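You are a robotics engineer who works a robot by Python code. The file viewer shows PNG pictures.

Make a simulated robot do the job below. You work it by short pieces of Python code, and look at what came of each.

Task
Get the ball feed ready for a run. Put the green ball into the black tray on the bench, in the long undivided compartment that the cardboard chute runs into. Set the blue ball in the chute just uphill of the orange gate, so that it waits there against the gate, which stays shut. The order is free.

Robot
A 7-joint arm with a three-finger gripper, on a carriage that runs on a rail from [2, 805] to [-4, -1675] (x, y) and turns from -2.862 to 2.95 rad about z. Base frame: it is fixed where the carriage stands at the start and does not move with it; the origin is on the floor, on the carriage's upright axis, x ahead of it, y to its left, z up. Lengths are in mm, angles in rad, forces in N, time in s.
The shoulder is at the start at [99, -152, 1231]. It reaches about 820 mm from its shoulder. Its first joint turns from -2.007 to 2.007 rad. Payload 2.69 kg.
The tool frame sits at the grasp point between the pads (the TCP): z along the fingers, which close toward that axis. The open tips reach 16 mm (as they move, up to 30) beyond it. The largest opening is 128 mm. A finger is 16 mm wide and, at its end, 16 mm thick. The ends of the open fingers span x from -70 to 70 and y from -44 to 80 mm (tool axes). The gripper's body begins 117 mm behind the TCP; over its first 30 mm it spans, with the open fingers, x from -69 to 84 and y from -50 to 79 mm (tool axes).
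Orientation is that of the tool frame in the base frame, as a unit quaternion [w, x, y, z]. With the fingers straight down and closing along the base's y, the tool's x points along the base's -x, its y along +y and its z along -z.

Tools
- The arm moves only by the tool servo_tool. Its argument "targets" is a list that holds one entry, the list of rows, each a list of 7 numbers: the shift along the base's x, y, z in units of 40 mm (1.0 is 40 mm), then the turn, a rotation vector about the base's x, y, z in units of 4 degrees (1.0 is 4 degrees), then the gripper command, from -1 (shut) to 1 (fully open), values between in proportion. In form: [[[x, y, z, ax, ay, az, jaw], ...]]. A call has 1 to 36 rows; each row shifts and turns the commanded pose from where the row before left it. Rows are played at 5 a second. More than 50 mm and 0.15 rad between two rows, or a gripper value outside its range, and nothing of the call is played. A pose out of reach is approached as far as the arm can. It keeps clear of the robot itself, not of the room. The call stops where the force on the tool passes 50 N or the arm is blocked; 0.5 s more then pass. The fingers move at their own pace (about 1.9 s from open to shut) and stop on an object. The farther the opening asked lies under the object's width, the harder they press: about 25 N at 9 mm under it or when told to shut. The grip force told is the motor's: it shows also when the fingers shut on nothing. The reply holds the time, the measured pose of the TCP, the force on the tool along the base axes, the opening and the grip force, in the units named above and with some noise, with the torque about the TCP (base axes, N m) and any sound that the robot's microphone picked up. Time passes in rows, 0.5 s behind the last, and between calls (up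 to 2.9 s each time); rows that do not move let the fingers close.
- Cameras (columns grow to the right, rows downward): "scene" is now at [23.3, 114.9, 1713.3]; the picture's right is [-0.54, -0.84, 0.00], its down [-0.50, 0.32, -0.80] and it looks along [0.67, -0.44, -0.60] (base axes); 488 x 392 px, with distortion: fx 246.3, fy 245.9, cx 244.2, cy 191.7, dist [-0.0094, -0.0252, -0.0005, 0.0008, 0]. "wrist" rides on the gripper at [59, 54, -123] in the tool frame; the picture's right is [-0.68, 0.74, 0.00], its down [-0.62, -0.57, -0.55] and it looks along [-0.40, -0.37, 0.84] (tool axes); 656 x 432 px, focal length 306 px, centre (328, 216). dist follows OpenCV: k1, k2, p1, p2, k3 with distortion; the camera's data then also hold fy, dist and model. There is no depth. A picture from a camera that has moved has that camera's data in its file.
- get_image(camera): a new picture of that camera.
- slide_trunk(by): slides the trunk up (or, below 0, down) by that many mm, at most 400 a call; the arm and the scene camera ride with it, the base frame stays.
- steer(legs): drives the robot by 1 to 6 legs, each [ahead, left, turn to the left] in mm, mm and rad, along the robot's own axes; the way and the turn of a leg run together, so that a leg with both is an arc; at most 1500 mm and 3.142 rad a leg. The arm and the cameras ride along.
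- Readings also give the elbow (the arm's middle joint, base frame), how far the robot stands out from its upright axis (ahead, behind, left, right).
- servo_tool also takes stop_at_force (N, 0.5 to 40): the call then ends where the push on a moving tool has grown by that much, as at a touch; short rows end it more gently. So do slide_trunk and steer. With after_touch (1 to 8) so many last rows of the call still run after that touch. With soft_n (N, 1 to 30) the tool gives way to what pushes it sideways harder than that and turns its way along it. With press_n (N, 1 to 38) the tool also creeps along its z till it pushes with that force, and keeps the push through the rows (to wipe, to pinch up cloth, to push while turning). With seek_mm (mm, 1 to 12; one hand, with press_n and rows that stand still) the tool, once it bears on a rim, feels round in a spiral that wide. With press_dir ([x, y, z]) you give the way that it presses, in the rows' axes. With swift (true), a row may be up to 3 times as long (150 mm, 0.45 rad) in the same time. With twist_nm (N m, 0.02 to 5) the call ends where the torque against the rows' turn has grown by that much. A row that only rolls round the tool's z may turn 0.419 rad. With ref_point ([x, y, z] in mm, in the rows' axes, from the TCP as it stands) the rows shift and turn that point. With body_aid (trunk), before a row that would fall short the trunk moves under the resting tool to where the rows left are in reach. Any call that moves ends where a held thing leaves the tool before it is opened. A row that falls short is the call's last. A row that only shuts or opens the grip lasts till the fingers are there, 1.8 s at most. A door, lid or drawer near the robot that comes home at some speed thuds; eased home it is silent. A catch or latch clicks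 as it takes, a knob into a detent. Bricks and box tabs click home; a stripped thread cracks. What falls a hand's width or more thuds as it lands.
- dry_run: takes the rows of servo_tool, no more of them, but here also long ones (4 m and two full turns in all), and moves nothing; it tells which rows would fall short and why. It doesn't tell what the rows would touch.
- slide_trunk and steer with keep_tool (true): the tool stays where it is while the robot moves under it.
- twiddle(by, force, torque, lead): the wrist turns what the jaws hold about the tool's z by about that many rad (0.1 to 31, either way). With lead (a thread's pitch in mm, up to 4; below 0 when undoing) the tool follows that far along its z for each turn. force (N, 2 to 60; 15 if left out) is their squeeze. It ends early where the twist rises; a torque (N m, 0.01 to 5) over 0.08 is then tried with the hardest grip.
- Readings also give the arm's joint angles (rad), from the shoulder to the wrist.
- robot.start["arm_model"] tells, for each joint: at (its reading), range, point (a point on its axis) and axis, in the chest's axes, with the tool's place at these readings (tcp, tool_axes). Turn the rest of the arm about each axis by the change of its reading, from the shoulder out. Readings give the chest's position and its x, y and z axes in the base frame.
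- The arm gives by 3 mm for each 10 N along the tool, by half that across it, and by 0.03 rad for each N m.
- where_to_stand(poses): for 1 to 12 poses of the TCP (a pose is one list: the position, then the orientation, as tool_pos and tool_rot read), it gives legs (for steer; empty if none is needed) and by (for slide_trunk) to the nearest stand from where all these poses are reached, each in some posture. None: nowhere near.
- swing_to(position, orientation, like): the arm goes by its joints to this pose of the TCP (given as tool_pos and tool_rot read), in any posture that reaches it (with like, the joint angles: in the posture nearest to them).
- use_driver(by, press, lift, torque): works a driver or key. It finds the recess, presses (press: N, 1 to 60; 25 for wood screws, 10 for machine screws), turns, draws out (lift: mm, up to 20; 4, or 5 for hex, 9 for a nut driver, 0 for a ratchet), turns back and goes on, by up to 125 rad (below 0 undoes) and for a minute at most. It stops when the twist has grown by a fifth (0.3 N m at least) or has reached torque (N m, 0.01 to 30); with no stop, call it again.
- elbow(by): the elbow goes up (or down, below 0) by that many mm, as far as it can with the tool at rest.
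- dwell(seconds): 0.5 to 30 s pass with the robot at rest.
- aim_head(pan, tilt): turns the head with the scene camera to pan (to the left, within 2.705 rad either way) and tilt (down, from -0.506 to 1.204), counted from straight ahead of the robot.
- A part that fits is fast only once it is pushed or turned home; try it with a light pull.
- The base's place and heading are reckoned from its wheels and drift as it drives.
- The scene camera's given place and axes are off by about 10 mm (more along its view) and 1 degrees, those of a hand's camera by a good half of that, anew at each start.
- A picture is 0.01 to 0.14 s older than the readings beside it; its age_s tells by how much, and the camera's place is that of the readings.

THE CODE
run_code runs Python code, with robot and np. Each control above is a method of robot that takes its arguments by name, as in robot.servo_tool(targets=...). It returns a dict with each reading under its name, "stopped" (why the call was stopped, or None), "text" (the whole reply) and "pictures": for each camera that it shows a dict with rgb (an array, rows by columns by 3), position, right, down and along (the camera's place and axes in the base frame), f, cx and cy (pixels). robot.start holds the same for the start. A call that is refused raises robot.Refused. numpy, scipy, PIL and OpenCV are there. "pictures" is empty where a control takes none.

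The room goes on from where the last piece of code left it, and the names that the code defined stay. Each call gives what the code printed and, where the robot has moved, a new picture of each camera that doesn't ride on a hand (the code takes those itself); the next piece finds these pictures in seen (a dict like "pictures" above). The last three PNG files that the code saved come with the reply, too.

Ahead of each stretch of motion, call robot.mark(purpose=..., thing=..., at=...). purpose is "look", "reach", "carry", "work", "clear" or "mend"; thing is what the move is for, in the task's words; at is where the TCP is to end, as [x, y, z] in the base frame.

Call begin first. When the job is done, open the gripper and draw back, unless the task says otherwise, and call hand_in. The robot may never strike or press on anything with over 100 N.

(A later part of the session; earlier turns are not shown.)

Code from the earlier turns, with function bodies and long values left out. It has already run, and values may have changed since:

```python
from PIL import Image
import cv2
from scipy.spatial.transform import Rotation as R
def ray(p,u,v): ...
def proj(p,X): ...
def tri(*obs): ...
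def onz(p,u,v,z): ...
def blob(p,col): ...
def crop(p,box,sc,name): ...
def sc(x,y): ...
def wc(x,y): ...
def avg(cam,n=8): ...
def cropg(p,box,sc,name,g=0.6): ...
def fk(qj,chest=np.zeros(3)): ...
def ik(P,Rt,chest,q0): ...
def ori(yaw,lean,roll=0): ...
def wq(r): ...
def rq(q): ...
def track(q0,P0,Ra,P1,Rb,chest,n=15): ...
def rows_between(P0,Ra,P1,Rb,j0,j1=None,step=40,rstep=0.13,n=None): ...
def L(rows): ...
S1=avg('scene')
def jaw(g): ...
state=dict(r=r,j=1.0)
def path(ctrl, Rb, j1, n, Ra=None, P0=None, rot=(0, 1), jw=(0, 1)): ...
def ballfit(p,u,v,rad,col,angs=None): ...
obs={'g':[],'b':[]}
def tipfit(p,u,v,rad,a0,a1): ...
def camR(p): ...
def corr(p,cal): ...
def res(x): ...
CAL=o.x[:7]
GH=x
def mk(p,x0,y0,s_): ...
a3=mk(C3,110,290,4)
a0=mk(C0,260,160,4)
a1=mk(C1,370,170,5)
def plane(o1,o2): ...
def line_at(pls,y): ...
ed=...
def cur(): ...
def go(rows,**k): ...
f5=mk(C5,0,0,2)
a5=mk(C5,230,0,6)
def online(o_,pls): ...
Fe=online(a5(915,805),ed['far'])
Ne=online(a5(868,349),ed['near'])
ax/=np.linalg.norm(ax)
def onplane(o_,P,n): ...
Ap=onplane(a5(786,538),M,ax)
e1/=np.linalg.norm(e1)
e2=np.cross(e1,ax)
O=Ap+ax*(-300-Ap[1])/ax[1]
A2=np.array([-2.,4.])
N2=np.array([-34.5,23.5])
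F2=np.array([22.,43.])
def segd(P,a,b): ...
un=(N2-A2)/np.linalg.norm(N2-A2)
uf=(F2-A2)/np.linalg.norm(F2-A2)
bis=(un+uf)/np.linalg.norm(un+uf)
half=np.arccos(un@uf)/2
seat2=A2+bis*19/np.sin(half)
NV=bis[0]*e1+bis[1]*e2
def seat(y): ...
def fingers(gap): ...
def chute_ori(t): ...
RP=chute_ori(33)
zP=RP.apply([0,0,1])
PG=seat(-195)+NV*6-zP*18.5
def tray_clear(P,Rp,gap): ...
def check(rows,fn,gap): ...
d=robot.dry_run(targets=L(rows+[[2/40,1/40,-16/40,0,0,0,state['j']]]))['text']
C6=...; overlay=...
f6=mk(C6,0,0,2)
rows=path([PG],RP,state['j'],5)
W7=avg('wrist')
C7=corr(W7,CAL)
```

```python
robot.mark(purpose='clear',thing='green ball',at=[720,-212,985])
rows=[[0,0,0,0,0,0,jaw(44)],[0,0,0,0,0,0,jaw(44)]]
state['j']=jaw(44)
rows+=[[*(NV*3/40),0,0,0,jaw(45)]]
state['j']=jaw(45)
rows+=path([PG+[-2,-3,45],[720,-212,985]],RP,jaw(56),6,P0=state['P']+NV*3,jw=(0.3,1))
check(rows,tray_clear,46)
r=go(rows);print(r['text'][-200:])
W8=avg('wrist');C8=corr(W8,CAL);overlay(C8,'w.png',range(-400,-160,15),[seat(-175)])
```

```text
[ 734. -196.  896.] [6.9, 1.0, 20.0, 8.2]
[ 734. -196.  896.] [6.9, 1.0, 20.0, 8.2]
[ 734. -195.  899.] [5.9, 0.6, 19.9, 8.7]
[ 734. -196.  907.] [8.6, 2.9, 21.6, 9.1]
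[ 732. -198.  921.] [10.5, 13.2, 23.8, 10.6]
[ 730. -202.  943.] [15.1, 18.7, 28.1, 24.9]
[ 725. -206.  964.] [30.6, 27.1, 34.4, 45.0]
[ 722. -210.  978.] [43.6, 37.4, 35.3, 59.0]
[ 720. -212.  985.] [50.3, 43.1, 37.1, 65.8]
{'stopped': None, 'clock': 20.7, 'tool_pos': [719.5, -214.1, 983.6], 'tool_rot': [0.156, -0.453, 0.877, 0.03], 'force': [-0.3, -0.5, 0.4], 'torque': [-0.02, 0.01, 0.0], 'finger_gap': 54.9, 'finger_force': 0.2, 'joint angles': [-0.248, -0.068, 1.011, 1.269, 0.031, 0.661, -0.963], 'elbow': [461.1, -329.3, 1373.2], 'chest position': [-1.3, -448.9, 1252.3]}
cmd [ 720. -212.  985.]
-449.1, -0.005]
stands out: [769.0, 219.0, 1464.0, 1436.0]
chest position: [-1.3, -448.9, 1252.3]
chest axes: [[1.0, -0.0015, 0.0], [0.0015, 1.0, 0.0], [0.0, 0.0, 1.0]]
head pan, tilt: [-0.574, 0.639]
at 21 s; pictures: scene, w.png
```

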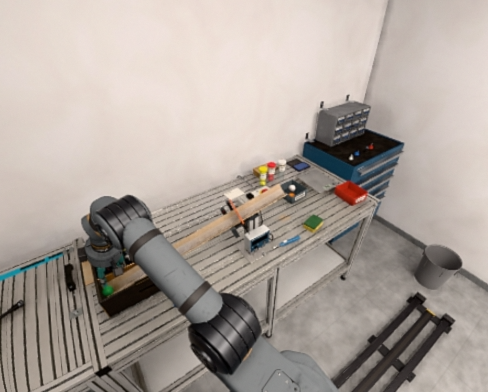

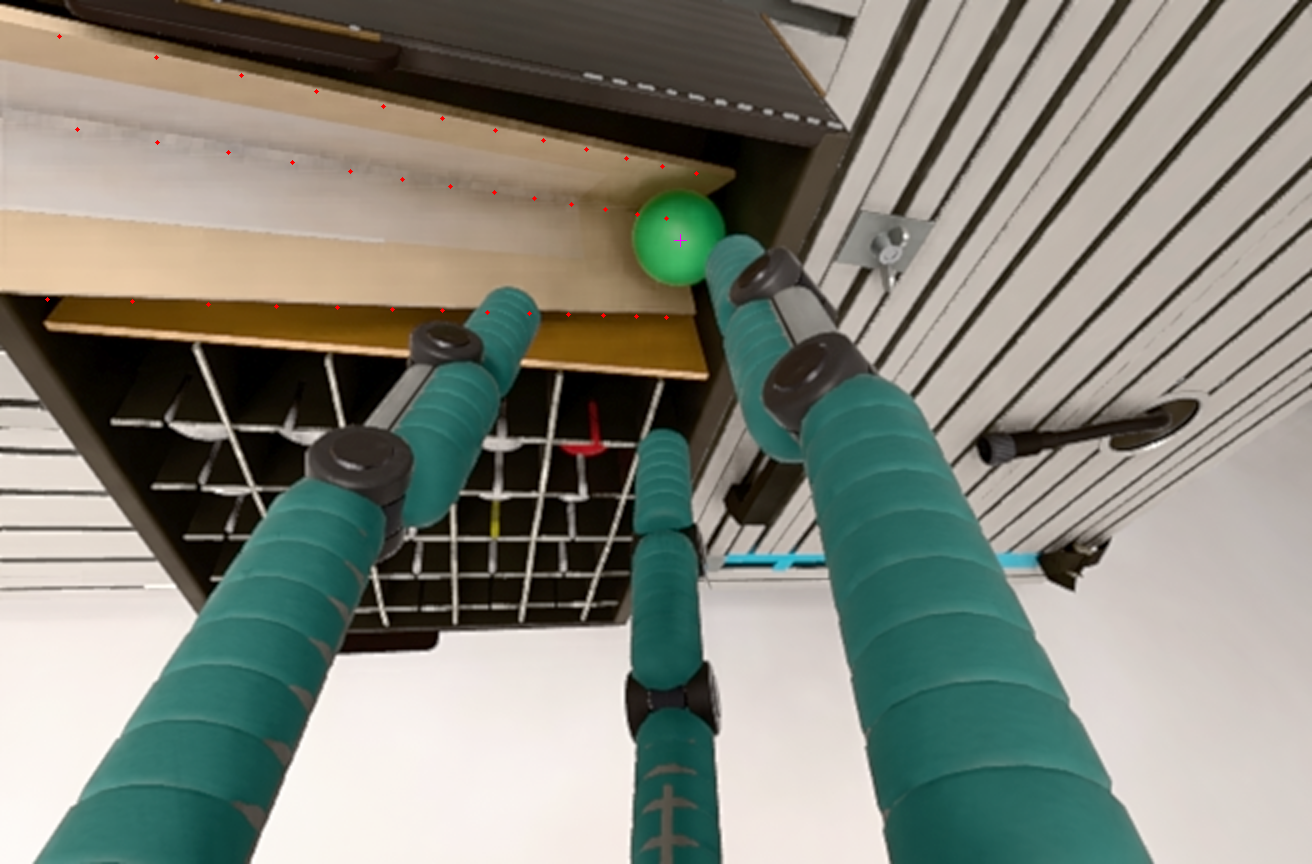

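```python
x,e=ballfit(W8,339,118.5,23.5,'g2',angs=np.arange(60,350,4));o_,d_=ray(C8,x[0],x[1]);print('green',o_+d_*18.6/np.sin(x[2]),seat(-175))
A2=np.array([0.,0.]);un=(N2-A2)/np.linalg.norm(N2-A2);uf=(F2-A2)/np.linalg.norm(F2-A2);bis=(un+uf)/np.linalg.norm(un+uf);half=np.arccos(un@uf)/2
seat2=A2+bis*19/np.sin(half);NV=bis[0]*e1+bis[1]*e2;print(seat2,seat(-175))
def all_clear(P,Rp,gap):
    F=np.r_[fingers(gap),[[0,0,18.5,19],[0,0,-150,62],[0,0,-210,62],[52,55,-135,35]]];X=P+Rp.apply(F[:,:3]);X2=np.stack([(X-O)@e1,(X-O)@e2],1)
    dd=np.minimum(segd(X2,A2,N2),segd(X2,A2,F2))-F[:,3]
    return [min(tray_clear(P,Rp,gap)),round(dd[:-3].min(),1),round(dd[-3:].min(),1)]
rows=path([[620,-265,1010],[579,-386,990],[579.5,-386,895]],ori(50,0),jaw(64),11,rot=(0,0.8))
check(rows,all_clear,64)
d=robot.dry_run(targets=L(rows+[[0,0,-54/40,0,0,0,0]]))['text'];print(d)
if 'every row' in d:
    robot.mark(purpose='reach',thing='blue ball',at=[579,-386,841])
    go(rows);W9=avg('wrist');C9=corr(W9,CAL);overlay(C9,'w.png',range(-800,-160,30),[[579,-386.5,822]])
```

```text
green [ 738.97546159 -177.80463667  872.84373603] [ 743.99382056 -175.          866.01958232]
[-7.10458011 27.82839502] [ 745.24949463 -175.          863.66716469]
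[ 711. -217.  987.] [29.6, 56.4, 162.1]
[ 694. -228.  991.] [23.4, 56.4, 167.6]
[ 670. -248.  994.] [25.1, 56.9, 171.3]
[ 648. -270.  995.] [31.3, 59.7, 169.4]
[ 628. -294.  992.] [35.9, 63.3, 163.7]
[ 612. -320.  985.] [33.8, 57.6, 153.5]
[ 598. -345.  972.] [35.4, 48.9, 138.2]
[ 587. -366.  952.] [44.3, 47.1, 117.2]
[ 581. -381.  926.] [44.7, 39.2, 93.2]
[ 580. -385.  905.] [37.7, 38.8, 77.5]
[ 580. -386.  895.] [36.4, 38.8, 70.3]
every row is in reach
{'stopped': None, 'clock': 24.0, 'tool_pos': [580.3, -387.4, 892.7], 'tool_rot': [0.004, -0.423, 0.906, 0.002], 'force': [0.7, -0.6, -1.3], 'torque': [-0.06, -0.01, 0.01], 'finger_gap': 63.4, 'finger_force': 0.0, 'joint angles': [-0.122, 0.007, 0.979, 1.838, -0.075, 0.367, -0.869], 'elbow': [469.9, -401.3, 1380.3], 'chest position': [-1.3, -448.9, 1252.3]}
cmd [ 579.5 -386.   895. ]
at 24 s; pictures: scene, w.png
```

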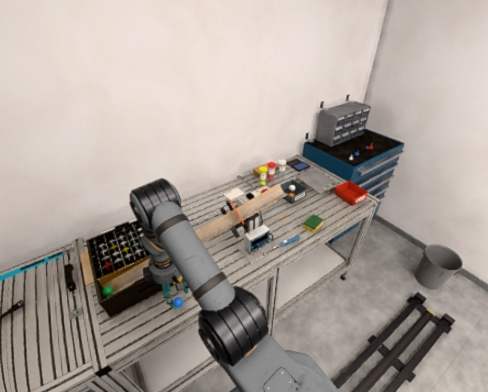

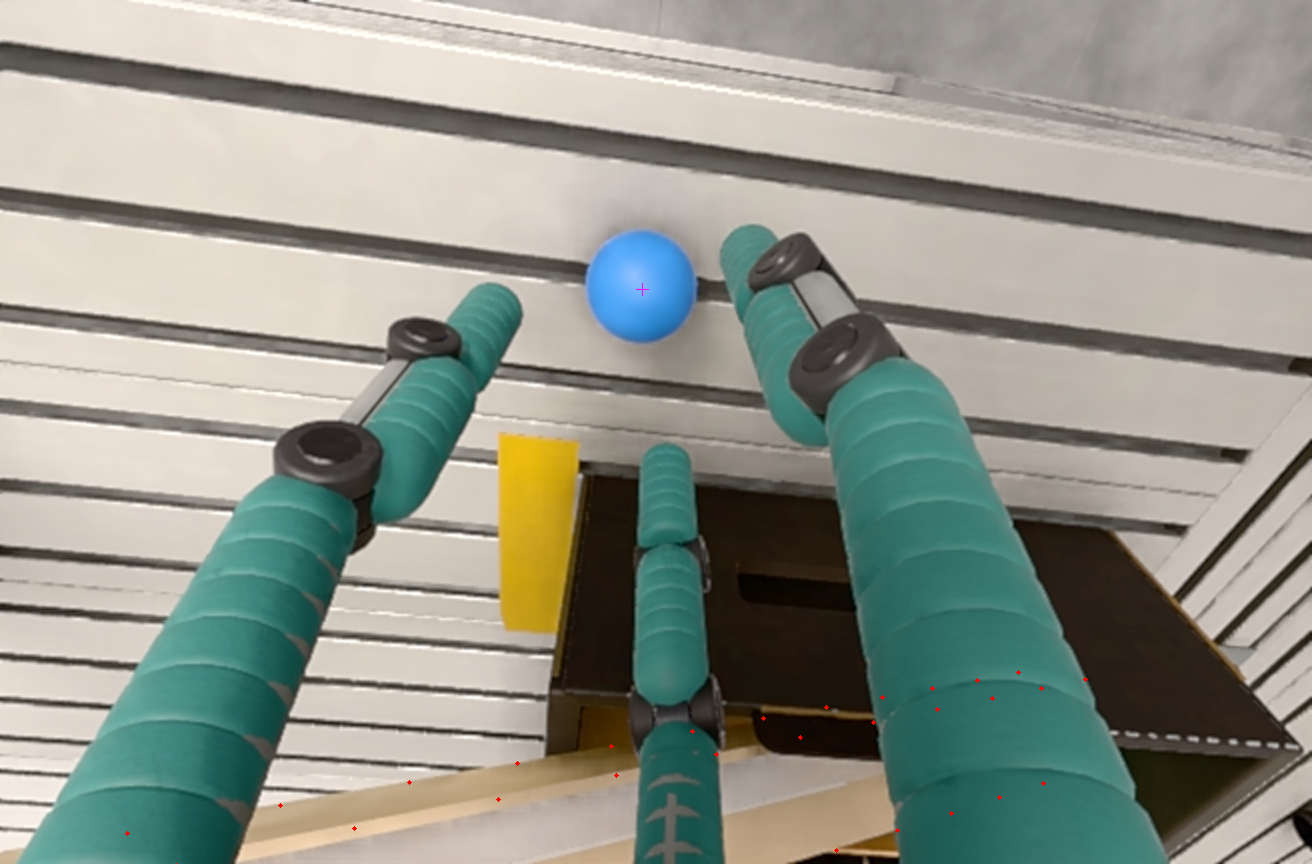

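```python
x,e=ballfit(W9,320.5,142.5,28,'b');obs['b'].append((W9,x))
X,e=tri(*[(corr(p_,CAL),x[0],x[1]) for p_,x in obs['b'][1:]]);print(X,e,onz(C9,x[0],x[1],822))
rows=path([[578.5,-385.5,842.5]],ori(50,0),jaw(56),4)
rows+=[[0,0,0,0,0,0,jaw(31)],[0,0,0,0,0,0,jaw(31)]]
r=go(rows)
W10=avg('wrist');crop(W10,(0,0,656,432),2,'w.png')
x,e=ballfit(W10,318,180,35,'b2',angs=np.arange(50,300,4));print(x,e,GH)
s1=mk(S1,200,160,10)
print('gate far tip',tri(a0(497,866),s1(298,397),sc(906,275)))
print('gate at far edge',online(a0(447,805),ed['far']),online(s1(358,488),ed['far']),'near',online(s1(422,597),ed['near']))
print('top end by scene',online(s1(800,237),ed['far']),online(s1(880,340),ed['near']))
```

```text
[ 579.  -386.7  821.2] [0.6, 0.6, 0.4, 0.5] [ 578.2 -386.9  822. ]
{'stopped': None, 'clock': 26.3, 'tool_pos': [577.3, -386.4, 840.1], 'tool_rot': [0.003, -0.423, 0.906, 0.001], 'force': [-0.2, -0.1, -0.6], 'torque': [0.03, -0.03, 0.02], 'finger_gap': 37.0, 'finger_force': 15.4, 'joint angles': [-0.124, 0.005, 1.143, 1.761, -0.044, 0.269, -0.848], 'elbow': [488.0, -400.8, 1339.2], 'chest position': [-1.2, -448.9, 1252.3]}
cmd [ 578.5 -385.5  842.5]
[3.17731249e+02 1.79860310e+02 1.13460653e-01] 0.15328217206567796 [3.17699417e+02 1.80095134e+02 1.13147632e-01]
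gate far tip (array([ 703. , -704.7, 1106.4]), [4.3, 4.3, 7.4])
gate at far edge [ 665.  -715.5 1073.8] [ 666.  -710.4 1071.9] near [ 607.8 -706.1 1055.2]
top end by scene [ 627.1 -900.1 1140.7] [ 569.4 -895.8 1125. ]
at 26 s; pictures: scene, w.png
```

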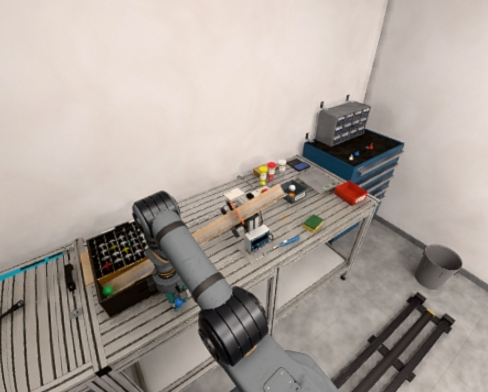

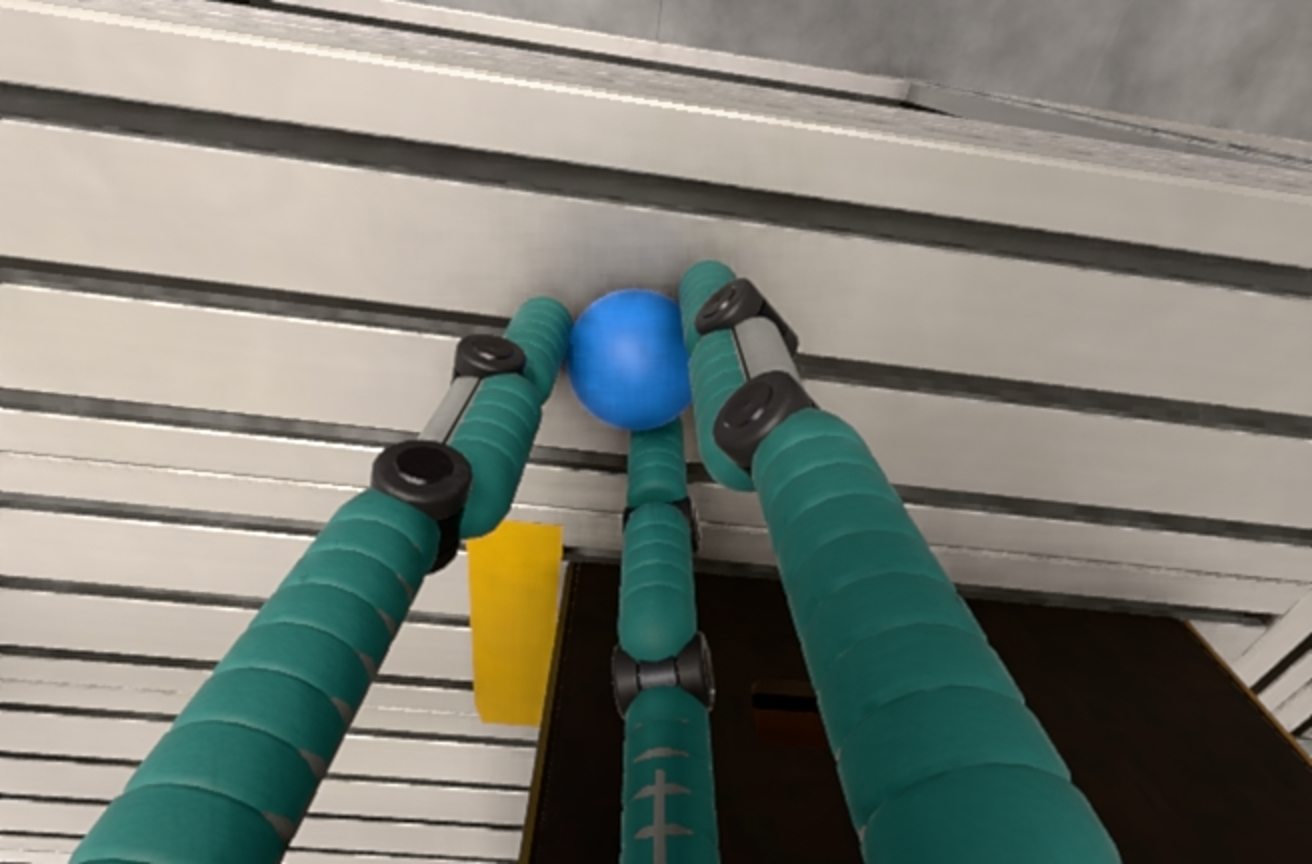

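```python
RP=chute_ori(33);zP=RP.apply([0,0,1]);print(seat(-735),zP)
rows=path([[570,-380,1130],[580,-560,1270],[608,-740,1190]],RP,state['j'],18,rot=(0.3,1))
check(rows,all_clear,38)
PB=seat(-740)+NV*6-zP*18.5
d=robot.dry_run(targets=L(rows+[[*((PB-[608,-740,1190])/40),0,0,0,state['j']]]))['text'];print(d)
if 'every row' in d:
    robot.mark(purpose='carry',thing='blue ball',at=[float(v) for v in PB.round()])
    go(rows);W11=avg('wrist');C11=corr(W11,CAL);overlay(C11,'w.png',range(-900,-500,20),[seat(-740)]);cropg(W11,(250,0,470,220),5,'a.png',0.8)
```

```text
[ 631.00949463 -735.         1068.27716469] [ 0.25101933  0.19258997 -0.94862975]
[ 578. -385.  855.] [49.9, 51.4, 48.1]
[ 577. -386.  880.] [50.6, 51.9, 62.3]
[ 577. -389.  918.] [56.1, 52.2, 87.2]
[ 576. -394.  956.] [67.5, 59.1, 114.1]
[ 576. -402.  993.] [85.0, 66.2, 141.4]
[ 576. -413. 1029.] [111.0, 79.0, 167.9]
[ 576. -428. 1064.] [141.5, 97.2, 192.8]
[ 577. -446. 1097.] [173.9, 115.4, 214.8]
[ 578. -468. 1128.] [206.8, 128.6, 233.2]
[ 580. -494. 1155.] [239.4, 139.3, 247.1]
[ 582. -524. 1178.] [270.6, 146.2, 255.7]
[ 585. -557. 1196.] [299.6, 147.9, 257.1]
[ 589. -593. 1207.] [326.6, 143.9, 251.6]
[ 593. -631. 1212.] [351.1, 133.9, 239.6]
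[ 598. -668. 1210.] [373.1, 118.6, 221.6]
[ 603. -705. 1203.] [392.0, 95.6, 198.4]
[ 606. -728. 1195.] [403.2, 78.1, 180.5]
[ 608. -740. 1190.] [408.5, 68.9, 170.9]
every row is in reach
{'stopped': None, 'clock': 30.3, 'tool_pos': [607.8, -740.5, 1189.8], 'tool_rot': [0.161, -0.454, 0.876, 0.029], 'force': [0.3, 0.2, -0.4], 'torque': [0.0, -0.04, -0.04], 'finger_gap': 37.0, 'finger_force': 15.0, 'joint angles': [0.583, 0.061, 0.632, 1.122, -0.134, 1.562, -2.136], 'elbow': [348.8, -653.8, 1463.3], 'chest position': [-1.0, -449.0, 1251.9]}
cmd [ 608. -740. 1190.]
at 30 s; pictures: scene, w.png, a.png
```

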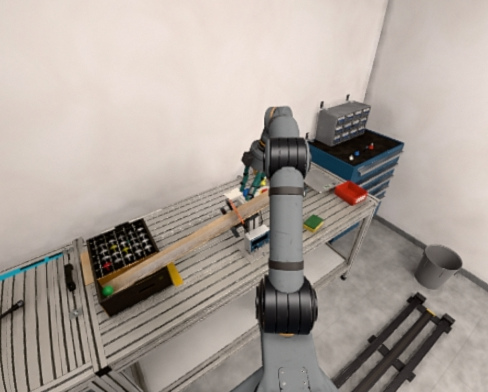

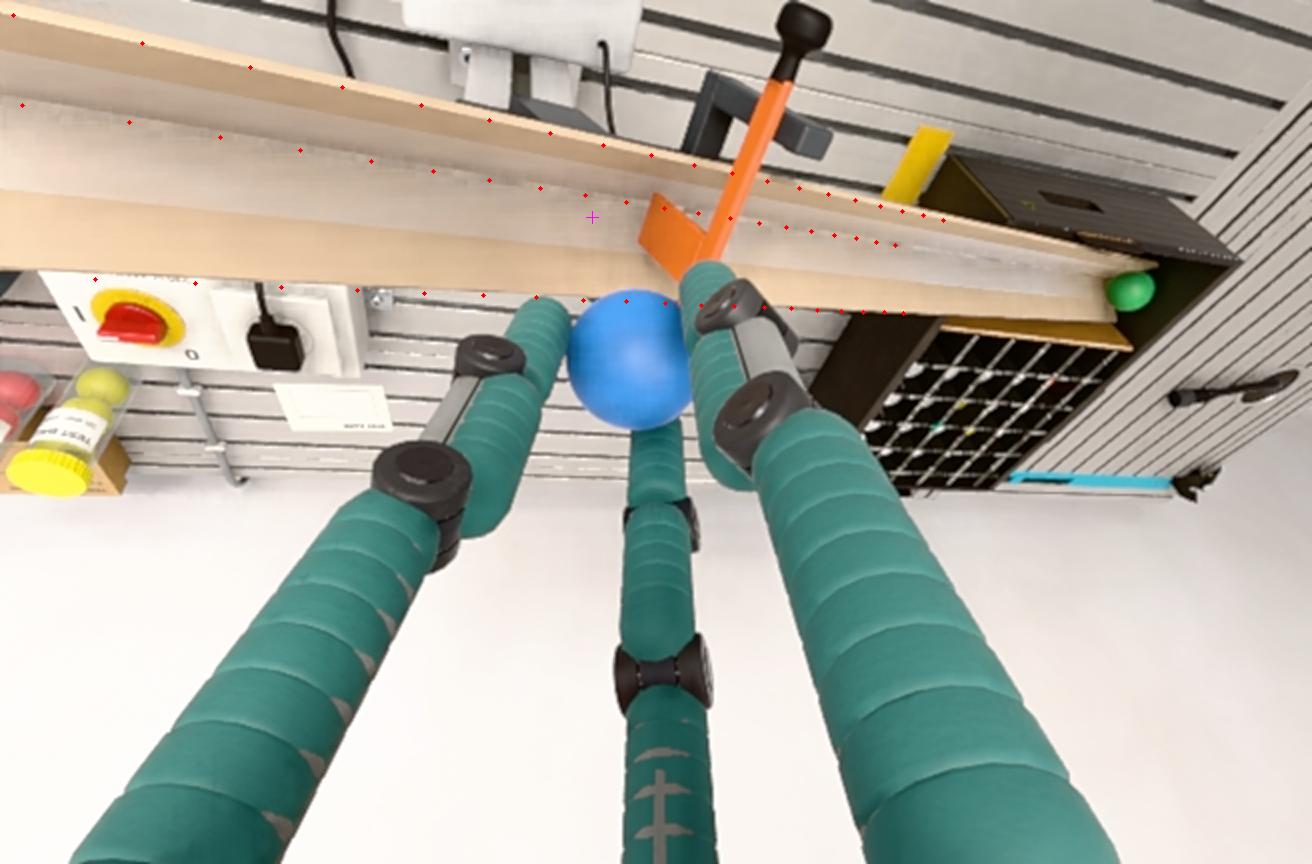

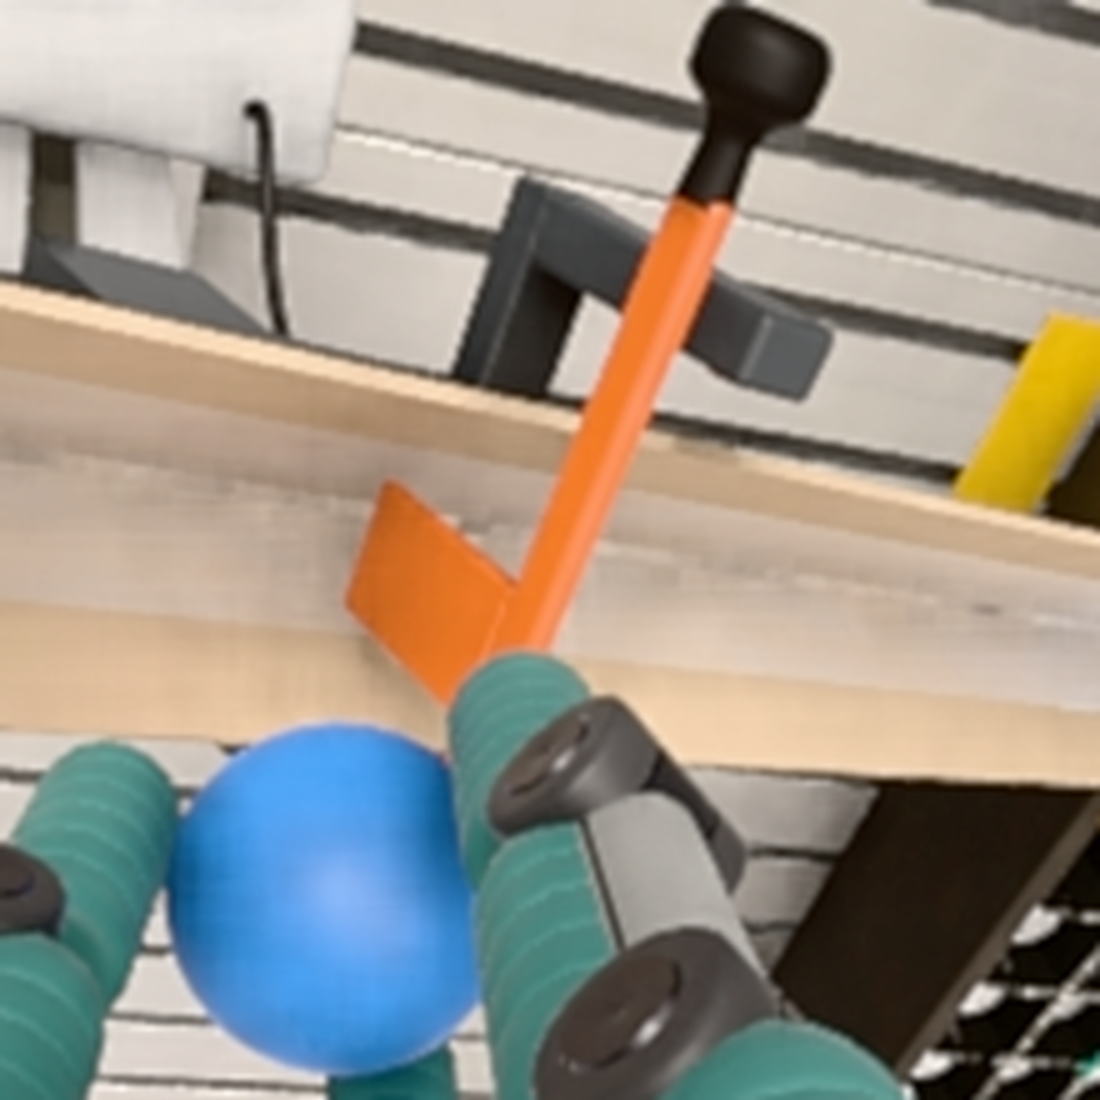

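```python
f11=mk(C11,0,0,2);a11=mk(C11,250,0,5)
def loc(X): X=np.array(X)-O;return np.array([X@ax,X@e1,X@e2]).round(1)
ed['far'].append(plane(f11(0,268),f11(935,316)))
ed['near'].append(plane(f11(30,5),a11(1095,530)))
ed['far'].append(plane(a1(480,822),a1(735,638)))
ed['near'].append(plane(a1(398,718),a1(775,437)))
for k in('far','near'): print(k,[loc(line_at(ed[k],y)) for y in(-900,-740,-400,-180)],[round(n@line_at(ed[k],-740)-c,1) for n,c in ed[k]])
for lat in(-7,-3,0): print(lat,'paddle bottom',loc(onplane(a11(368,542),O+lat*e1,e1)),onplane(a11(368,542),O+lat*e1,e1))
print('W0 gate',loc([665,-715.5,1073.8]),loc([666,-710.4,1071.9]),loc([607.8,-706.1,1055.2]),loc([703,-704.7,1106.4]))
X,e=tri(a11(715,205),s1(437,640));print('lever end',X,e,loc(X))
for sg in(-440,-445,-450):
    print(sg,[loc(onplane(a11(*q),O+sg*ax,ax)) for q in[(390,482),(345,603),(515,585),(675,198),(712,205),(535,650)]])
print(loc(seat(-740)))
x,e=ballfit(W11,564.5,145,11,'g2');print(x,e)
x8,e=ballfit(W8,339,118.5,23.5,'g2',angs=np.arange(60,350,4));print('green',tri((C11,x[0],x[1]),(C8,x8[0],x8[1])))
```

```text
far [array([-660.4,   21.8,   41.2]), array([-487.4,   21.8,   42.3]), array([-119.7,   21.7,   44.8]), array([118.2,  21.6,  46.4])] [np.float64(-1.2), np.float64(0.5), np.float64(1.2), np.float64(0.1), np.float64(-0.5)]
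near [array([-666.9,  -36.3,   24.2]), array([-493.3,  -36.4,   23.6]), array([-124.3,  -36.6,   22.1]), array([114.5, -36.8,  21.3])] [np.float64(-2.3), np.float64(-0.2), np.float64(0.4), np.float64(1.3), np.float64(0.8)]
-7 paddle bottom [-458.1   -7.    21.3] [ 635.4 -714.2 1053.7]
-3 paddle bottom [-452.6   -3.    14.7] [ 639.9 -712.1 1045.7]
0 paddle bottom [-448.6   -0.     9.7] [ 643.2 -710.6 1039.6]
W0 gate [-460.5   22.3   41.8] [-455.    22.3   41.7] [-456.4  -35.6   23.5] [-454.4   57.4   78.6]
lever end [ 567.4 -685.2 1084. ] [3.5, 3.5] [-454.4  -79.4   54.8]
-440 [array([-440.1,   -5.5,   -2.3]), array([-440. ,   19.1,    1.1]), array([-440. ,  -13.9,   39.4]), array([-440. ,  -74.5,   28.8]), array([-440. ,  -77.3,   36.2]), array([-440. ,   -9.6,   51.1])]
-445 [array([-445. ,   -8.9,    3.8]), array([-445. ,   15.1,    7.1]), array([-445. ,  -17.1,   44.3]), array([-445. ,  -75.9,   34. ]), array([-445. ,  -78.6,   41.3]), array([-445. ,  -12.9,   55.7])]
-450 [array([-450. ,  -12.2,    9.8]), array([-450. ,   11. ,   13.1]), array([-450. ,  -20.1,   49.3]), array([-450. ,  -77.3,   39.3]), array([-450. ,  -79.9,   46.3]), array([-450. ,  -16. ,   60.3])]
[-488.5   -7.1   27.8]
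[5.64971942e+02 1.45580078e+02 2.44289866e-02] 0.18033045379411317
green (array([ 741.2, -177. ,  870.9]), [1.0, 1.0])
at 30 s; pictures: none, as the robot has not moved
```

```python
def bpos(sa,lat,h): return O+sa*ax+lat*e1+h*e2
seat2=np.array([-8.3,30.])
PB=bpos(-490,*seat2)+NV*6-zP*18.5
def gate_clear(P,Rp,gap):
    F=np.r_[fingers(gap),[[0,0,18.5,19],[0,0,-150,62],[52,55,-135,35]]];X=P+Rp.apply(F[:,:3])-O;X=np.stack([X@ax,X@e1,X@e2],1)
    def box(lo,hi): return round((np.linalg.norm(np.maximum(np.maximum(np.array(lo)-X,X-np.array(hi)),0),axis=1)-F[:,3]).min(),1)
    return [box([-460,-110,0],[-440,80,85])]+all_clear(P,Rp,gap)[1:]
PP=PB+NV*16-ax*3
rows=path([PP-zP*35,PP],RP,state['j'],6)
check(rows,gate_clear,38);print(gate_clear(PB,RP,44))
r=go(rows);W12=avg('wrist');C12=corr(W12,CAL);overlay(C12,'w.png',range(-900,-500,20),[bpos(-490,*seat2),bpos(-458,-7,21.3)]);cropg(W12,(250,20,470,240),5,'a.png',1)
```

```text
[ 608. -741. 1183.] [49.3, 63.3, 164.7]
[ 610. -742. 1170.] [40.1, 52.5, 152.4]
[ 612. -742. 1150.] [29.8, 38.3, 134.2]
[ 615. -741. 1131.] [21.7, 26.9, 116.5]
[ 618. -740. 1118.] [15.3, 18.8, 105.1]
[ 620. -739. 1111.] [11.8, 15.0, 99.5]
[np.float64(7.5), np.float64(1.0), np.float64(83.9)]
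{'stopped': None, 'clock': 31.9, 'tool_pos': [620.6, -739.7, 1110.1], 'tool_rot': [0.161, -0.454, 0.876, 0.029], 'force': [0.2, 0.0, -0.9], 'torque': [0.01, -0.01, -0.02], 'finger_gap': 37.0, 'finger_force': 15.1, 'joint angles': [0.545, 0.093, 0.724, 1.29, 0.014, 1.251, -2.108], 'elbow': [368.4, -661.5, 1444.3], 'chest position': [-1.2, -448.9, 1251.9]}
cmd [ 619.6 -738.7 1111.3]
at 32 s; pictures: scene, w.png, a.png
```

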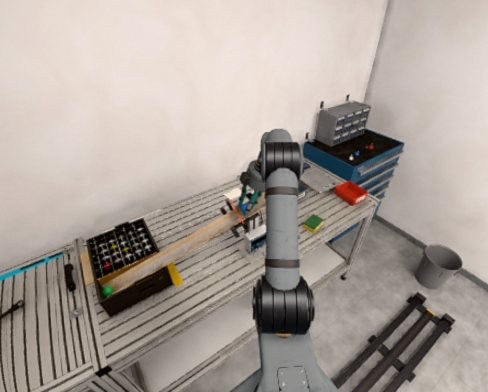

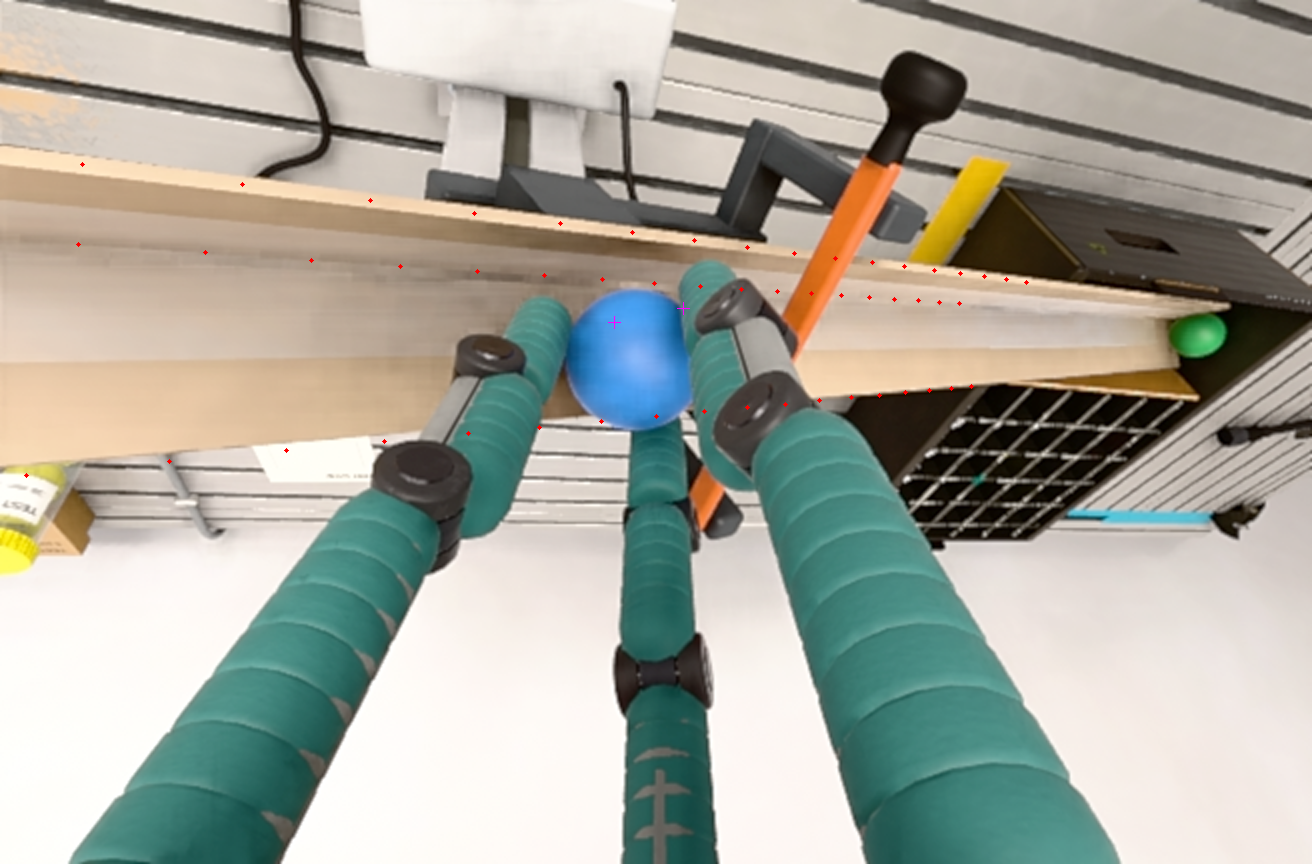

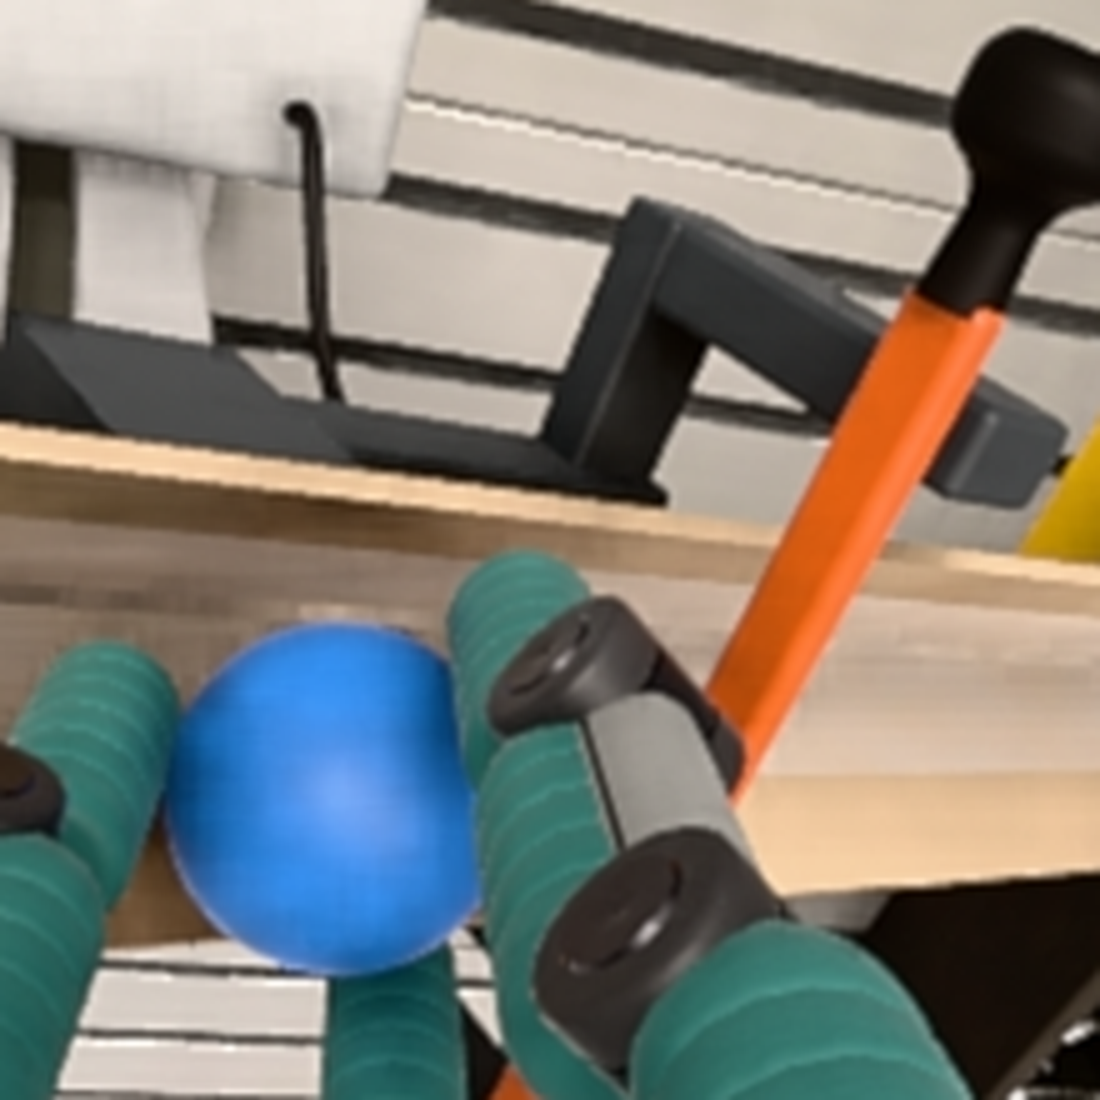

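```python
f12=mk(C12,0,0,2);a12=mk(C12,250,20,5)
for o_ in[(a11(675,198),a12(908,293)),(a11(736,204),a12(1004,315)),(f11(804,27),f12(924,85))]:
    X,e=tri(*o_);print(X,e,loc(X))
for k,pl in dict(far=[ed['far'][3],plane(f12(0,466),f12(985,384))],near=[ed['near'][3],plane(f12(0,145),a12(1095,563))]).items():
    print(k,loc(line_at(pl,-740)),loc(line_at(ed[k]+pl[1:],-740)))
print('ball',loc(np.array(r['tool_pos'])+rq(r['tool_rot']).apply([0,0,18.5])))
```

```text
[ 568.3 -689.6 1074.4] [1.1, 1.1] [-455.   -77.6   44.4]
[ 564.9 -684.9 1083.5] [1.3, 1.3] [-454.4  -81.9   54.3]
[ 551.1 -684.1 1074.8] [0.6, 0.6] [-453.3  -95.6   45.4]
far [-485.8   24.3   39.3] [-487.3   21.9   42.1]
near [-497.   -41.2   31. ] [-493.3  -36.4   23.6]
ball [-493.3  -12.5   50. ]
at 32 s; pictures: none, as the robot has not moved
```

```python
PB2=state['P']+ax*5+e1*3.8-e2*14.5
rows=path([PB2],RP,state['j'],5)
r=go(rows,stop_at_force=3)
print('ball',loc(np.array(r['tool_pos'])+rq(r['tool_rot']).apply([0,0,18.5])))
W13=avg('wrist');C13=corr(W13,CAL);overlay(C13,'w.png',range(-900,-500,20),[bpos(-488,*seat2)])
```

```text
{'stopped': None, 'clock': 33.3, 'tool_pos': [623.2, -741.4, 1094.6], 'tool_rot': [0.16, -0.454, 0.876, 0.029], 'force': [-0.2, -0.1, 0.8], 'torque': [-0.01, 0.0, 0.0], 'finger_gap': 37.0, 'finger_force': 15.1, 'joint angles': [0.541, 0.094, 0.756, 1.292, 0.033, 1.213, -2.108], 'elbow': [371.8, -662.9, 1435.2], 'chest position': [-1.2, -448.9, 1251.9]}
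cmd [ 623.3 -739.6 1096. ]
ball [-489.2   -9.6   35. ]
at 33 s; pictures: scene, w.png
```

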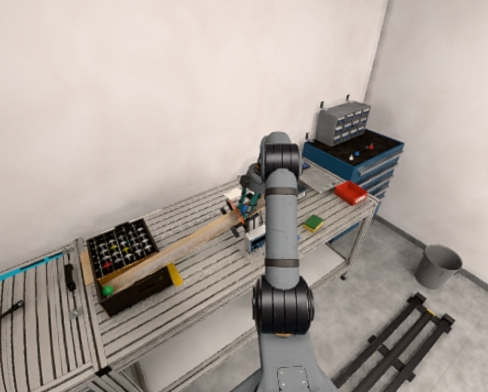

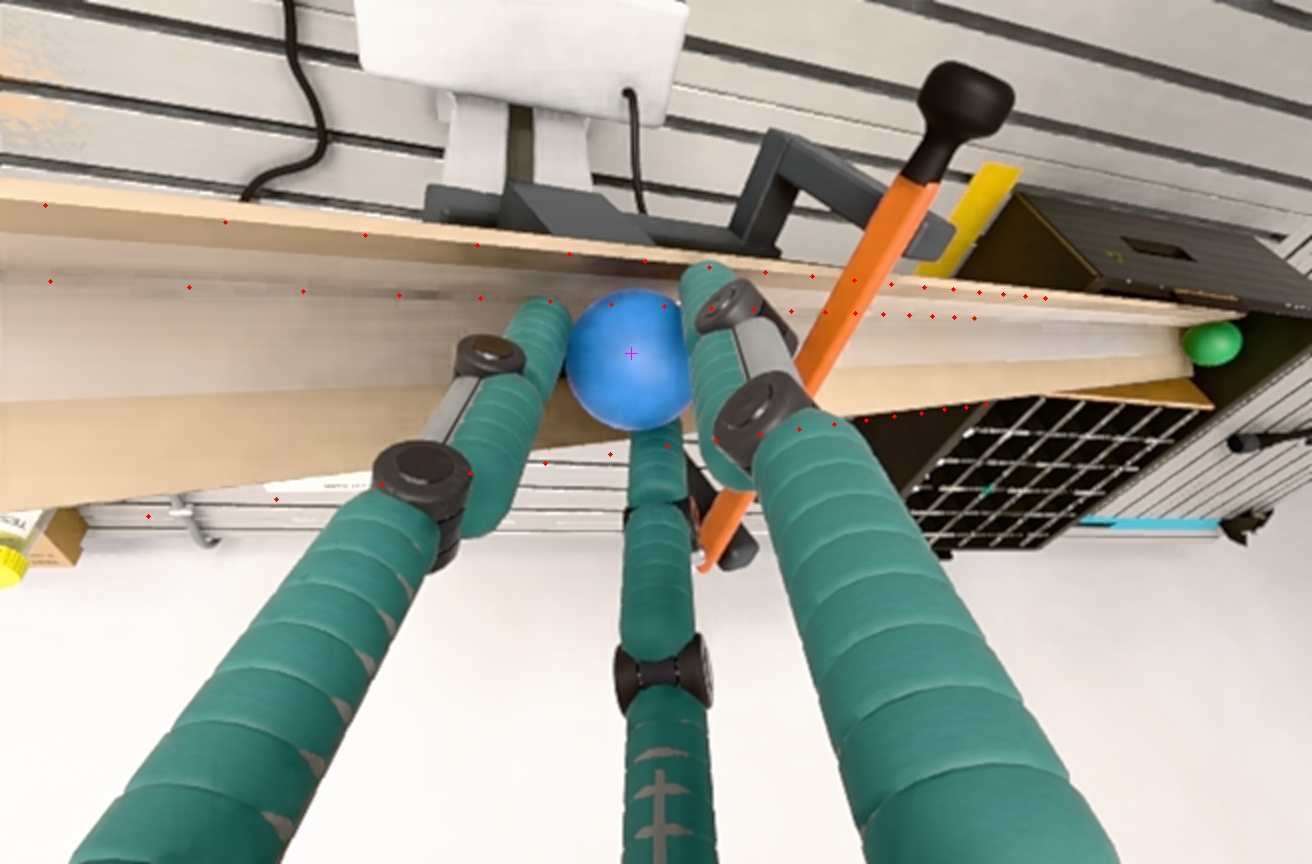

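```python
robot.mark(purpose='clear',thing='blue ball',at=[570,-750,1270])
rows=[[0,0,0,0,0,0,jaw(44)],[0,0,0,0,0,0,jaw(44)],[*(NV*4/40),0,0,0,jaw(45)]]
state['j']=jaw(45);P0=state['P']+NV*4
rows+=path([P0+[-14,-4,80],[570,-750,1270]],RP,1.0,10,P0=P0,jw=(0.2,1))
P,Rr=cur()
for x in rows:
    P=P+40*np.array(x[:3]);print(P.round(),[float(v) for v in gate_clear(P,Rr,(x[6]+1)*64)])
d=robot.dry_run(targets=L(rows))['text'];print(d)
if 'every row' in d:
    r=go(rows);print(r['text'])
    W14=avg('wrist');C14=corr(W14,CAL);crop(W14,(0,0,656,432),2,'w.png');cropg(W14,(230,30,430,190),5,'a.png',1);print(blob(W14,'b'),blob(W14,'g'))
```

```text
[ 623. -740. 1096.] [5.5, 1.7, 84.9]
[ 623. -740. 1096.] [5.5, 1.7, 84.9]
[ 623. -738. 1100.] [5.3, 4.8, 88.8]
[ 621. -738. 1107.] [8.4, 10.9, 95.3]
[ 618. -739. 1122.] [14.6, 20.0, 108.5]
[ 613. -741. 1143.] [22.9, 32.2, 128.4]
[ 608. -742. 1165.] [32.4, 44.6, 148.4]
[ 601. -743. 1186.] [48.1, 59.2, 168.5]
[ 594. -745. 1208.] [66.2, 74.7, 188.5]
[ 587. -747. 1229.] [85.3, 90.6, 208.6]
[ 579. -748. 1249.] [104.7, 106.7, 228.5]
[ 573. -749. 1263.] [118.1, 117.0, 241.8]
[ 570. -750. 1270.] [125.0, 122.2, 248.5]
every row is in reach
{'stopped': None, 'clock': 36.7, 'tool_pos': [570.3, -751.5, 1268.9], 'tool_rot': [0.162, -0.455, 0.875, 0.026], 'force': [0.5, -0.1, 0.0], 'torque': [0.0, 0.03, 0.0], 'finger_gap': 128.0, 'finger_force': 0.0, 'joint angles': [0.672, 0.01, 0.538, 0.949, -0.295, 1.908, -2.243], 'elbow': [319.5, -657.5, 1483.6], 'chest position': [-1.2, -448.9, 1251.9]}
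cmd [ 570. -750. 1270.]
clock: 36.7
tool_pos: [570.3, -751.5, 1268.9]
tool_rot: [0.162, -0.455, 0.875, 0.026]
force: [0.5, -0.1, 0.0]
torque: [0.0, 0.03, 0.0]
finger_gap: 128.0
finger_force: 0.0
joint angles: [0.672, 0.01, 0.538, 0.949, -0.295, 1.908, -2.243]
elbow: [319.5, -657.5, 1483.6]
joints allow a turn about the tool's z of: [5.934, -0.873]
trunk travel left (down, up): [-868.0, 122.0]
robot x, y, heading: [-3.8, -449.1, -0.005]
stands out: [648.0, 218.0, 1464.0, 1436.0]
chest position: [-1.2, -448.9, 1251.9]
chest axes: [[1.0, -0.0015, 0.0], [0.0015, 1.0, 0.0], [0.0, 0.0, 1.0]]
head pan, tilt: [-0.574, 0.639]
[(array([303.56, 100.09]), array([287,  82,  34,  37, 976], dtype=int32))] []
at 37 s; pictures: scene, w.png, a.png
```

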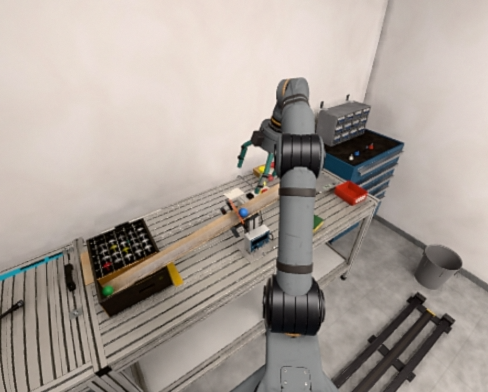

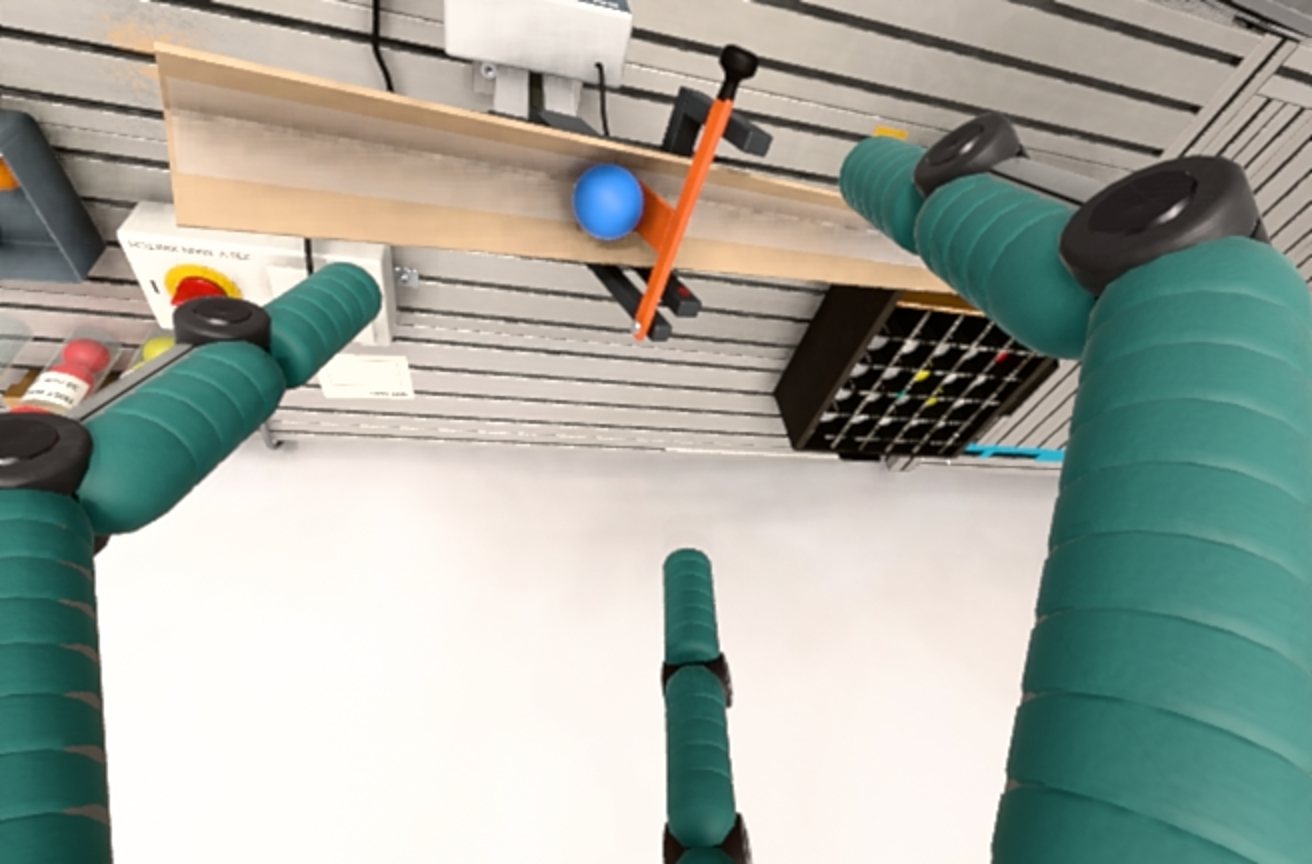

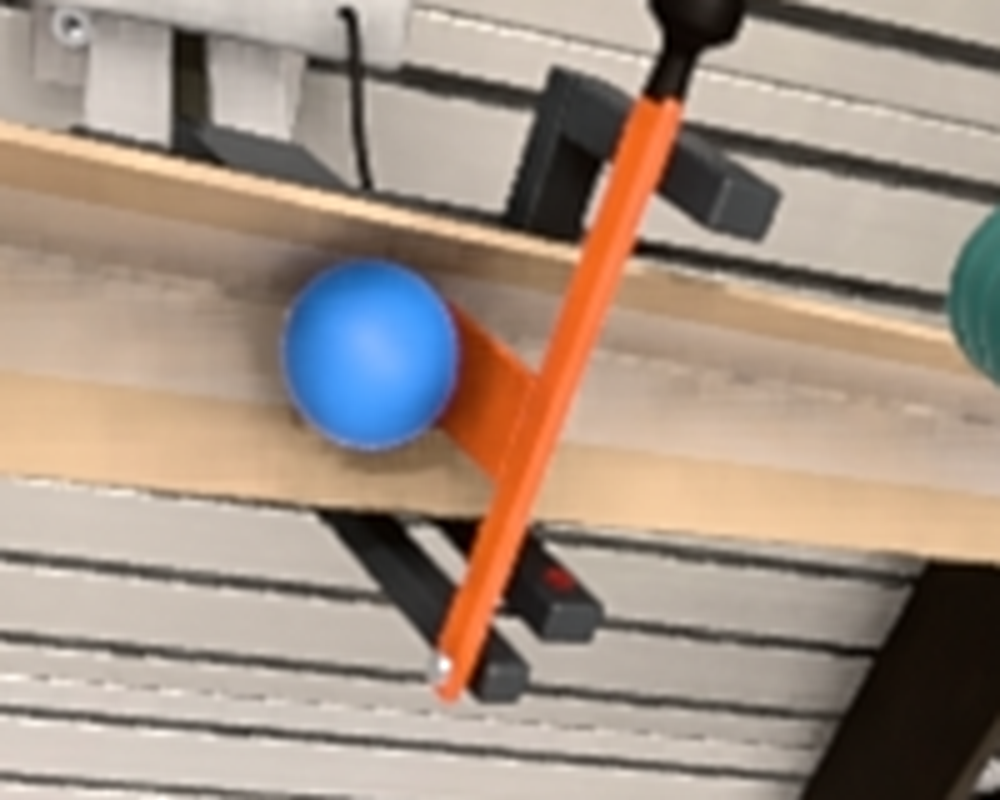

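```python
x,e=ballfit(W14,303.6,100.2,18,'b');o_,d_=ray(C14,x[0],x[1]);print('blue',loc(o_+d_*18.5/np.sin(x[2])),loc(onplane((C14,x[0],x[1]),O+30*e2,e2)))
print('gate knob then / now',proj(C14,[551.1,-684.1,1074.8])*2+.5,(738,62))
S2=avg('scene');W15=avg('wrist');print(blob(W15,'b'),blob(S2,'g'))
a=Image.fromarray(np.vstack([S1['rgb'][150:340,60:340],S2['rgb'][150:340,60:340]]));a.resize((a.width*4,a.height*4),Image.LANCZOS).save('a.png')
```

```text
blue [-480.2   -8.5   30. ] [-480.2   -8.4   30. ]
gate knob then / now [[741.97353962  63.99345275]] (738, 62)
[(array([303.58, 100.1 ]), array([287,  82,  34,  37, 978], dtype=int32))] [(array([316.46, 220.57]), array([315, 217,   6,   9,  28], dtype=int32)), (array([107.53, 290.27]), array([103, 286,  10,  10,  78], dtype=int32))]
at 37 s; pictures: a.png
```

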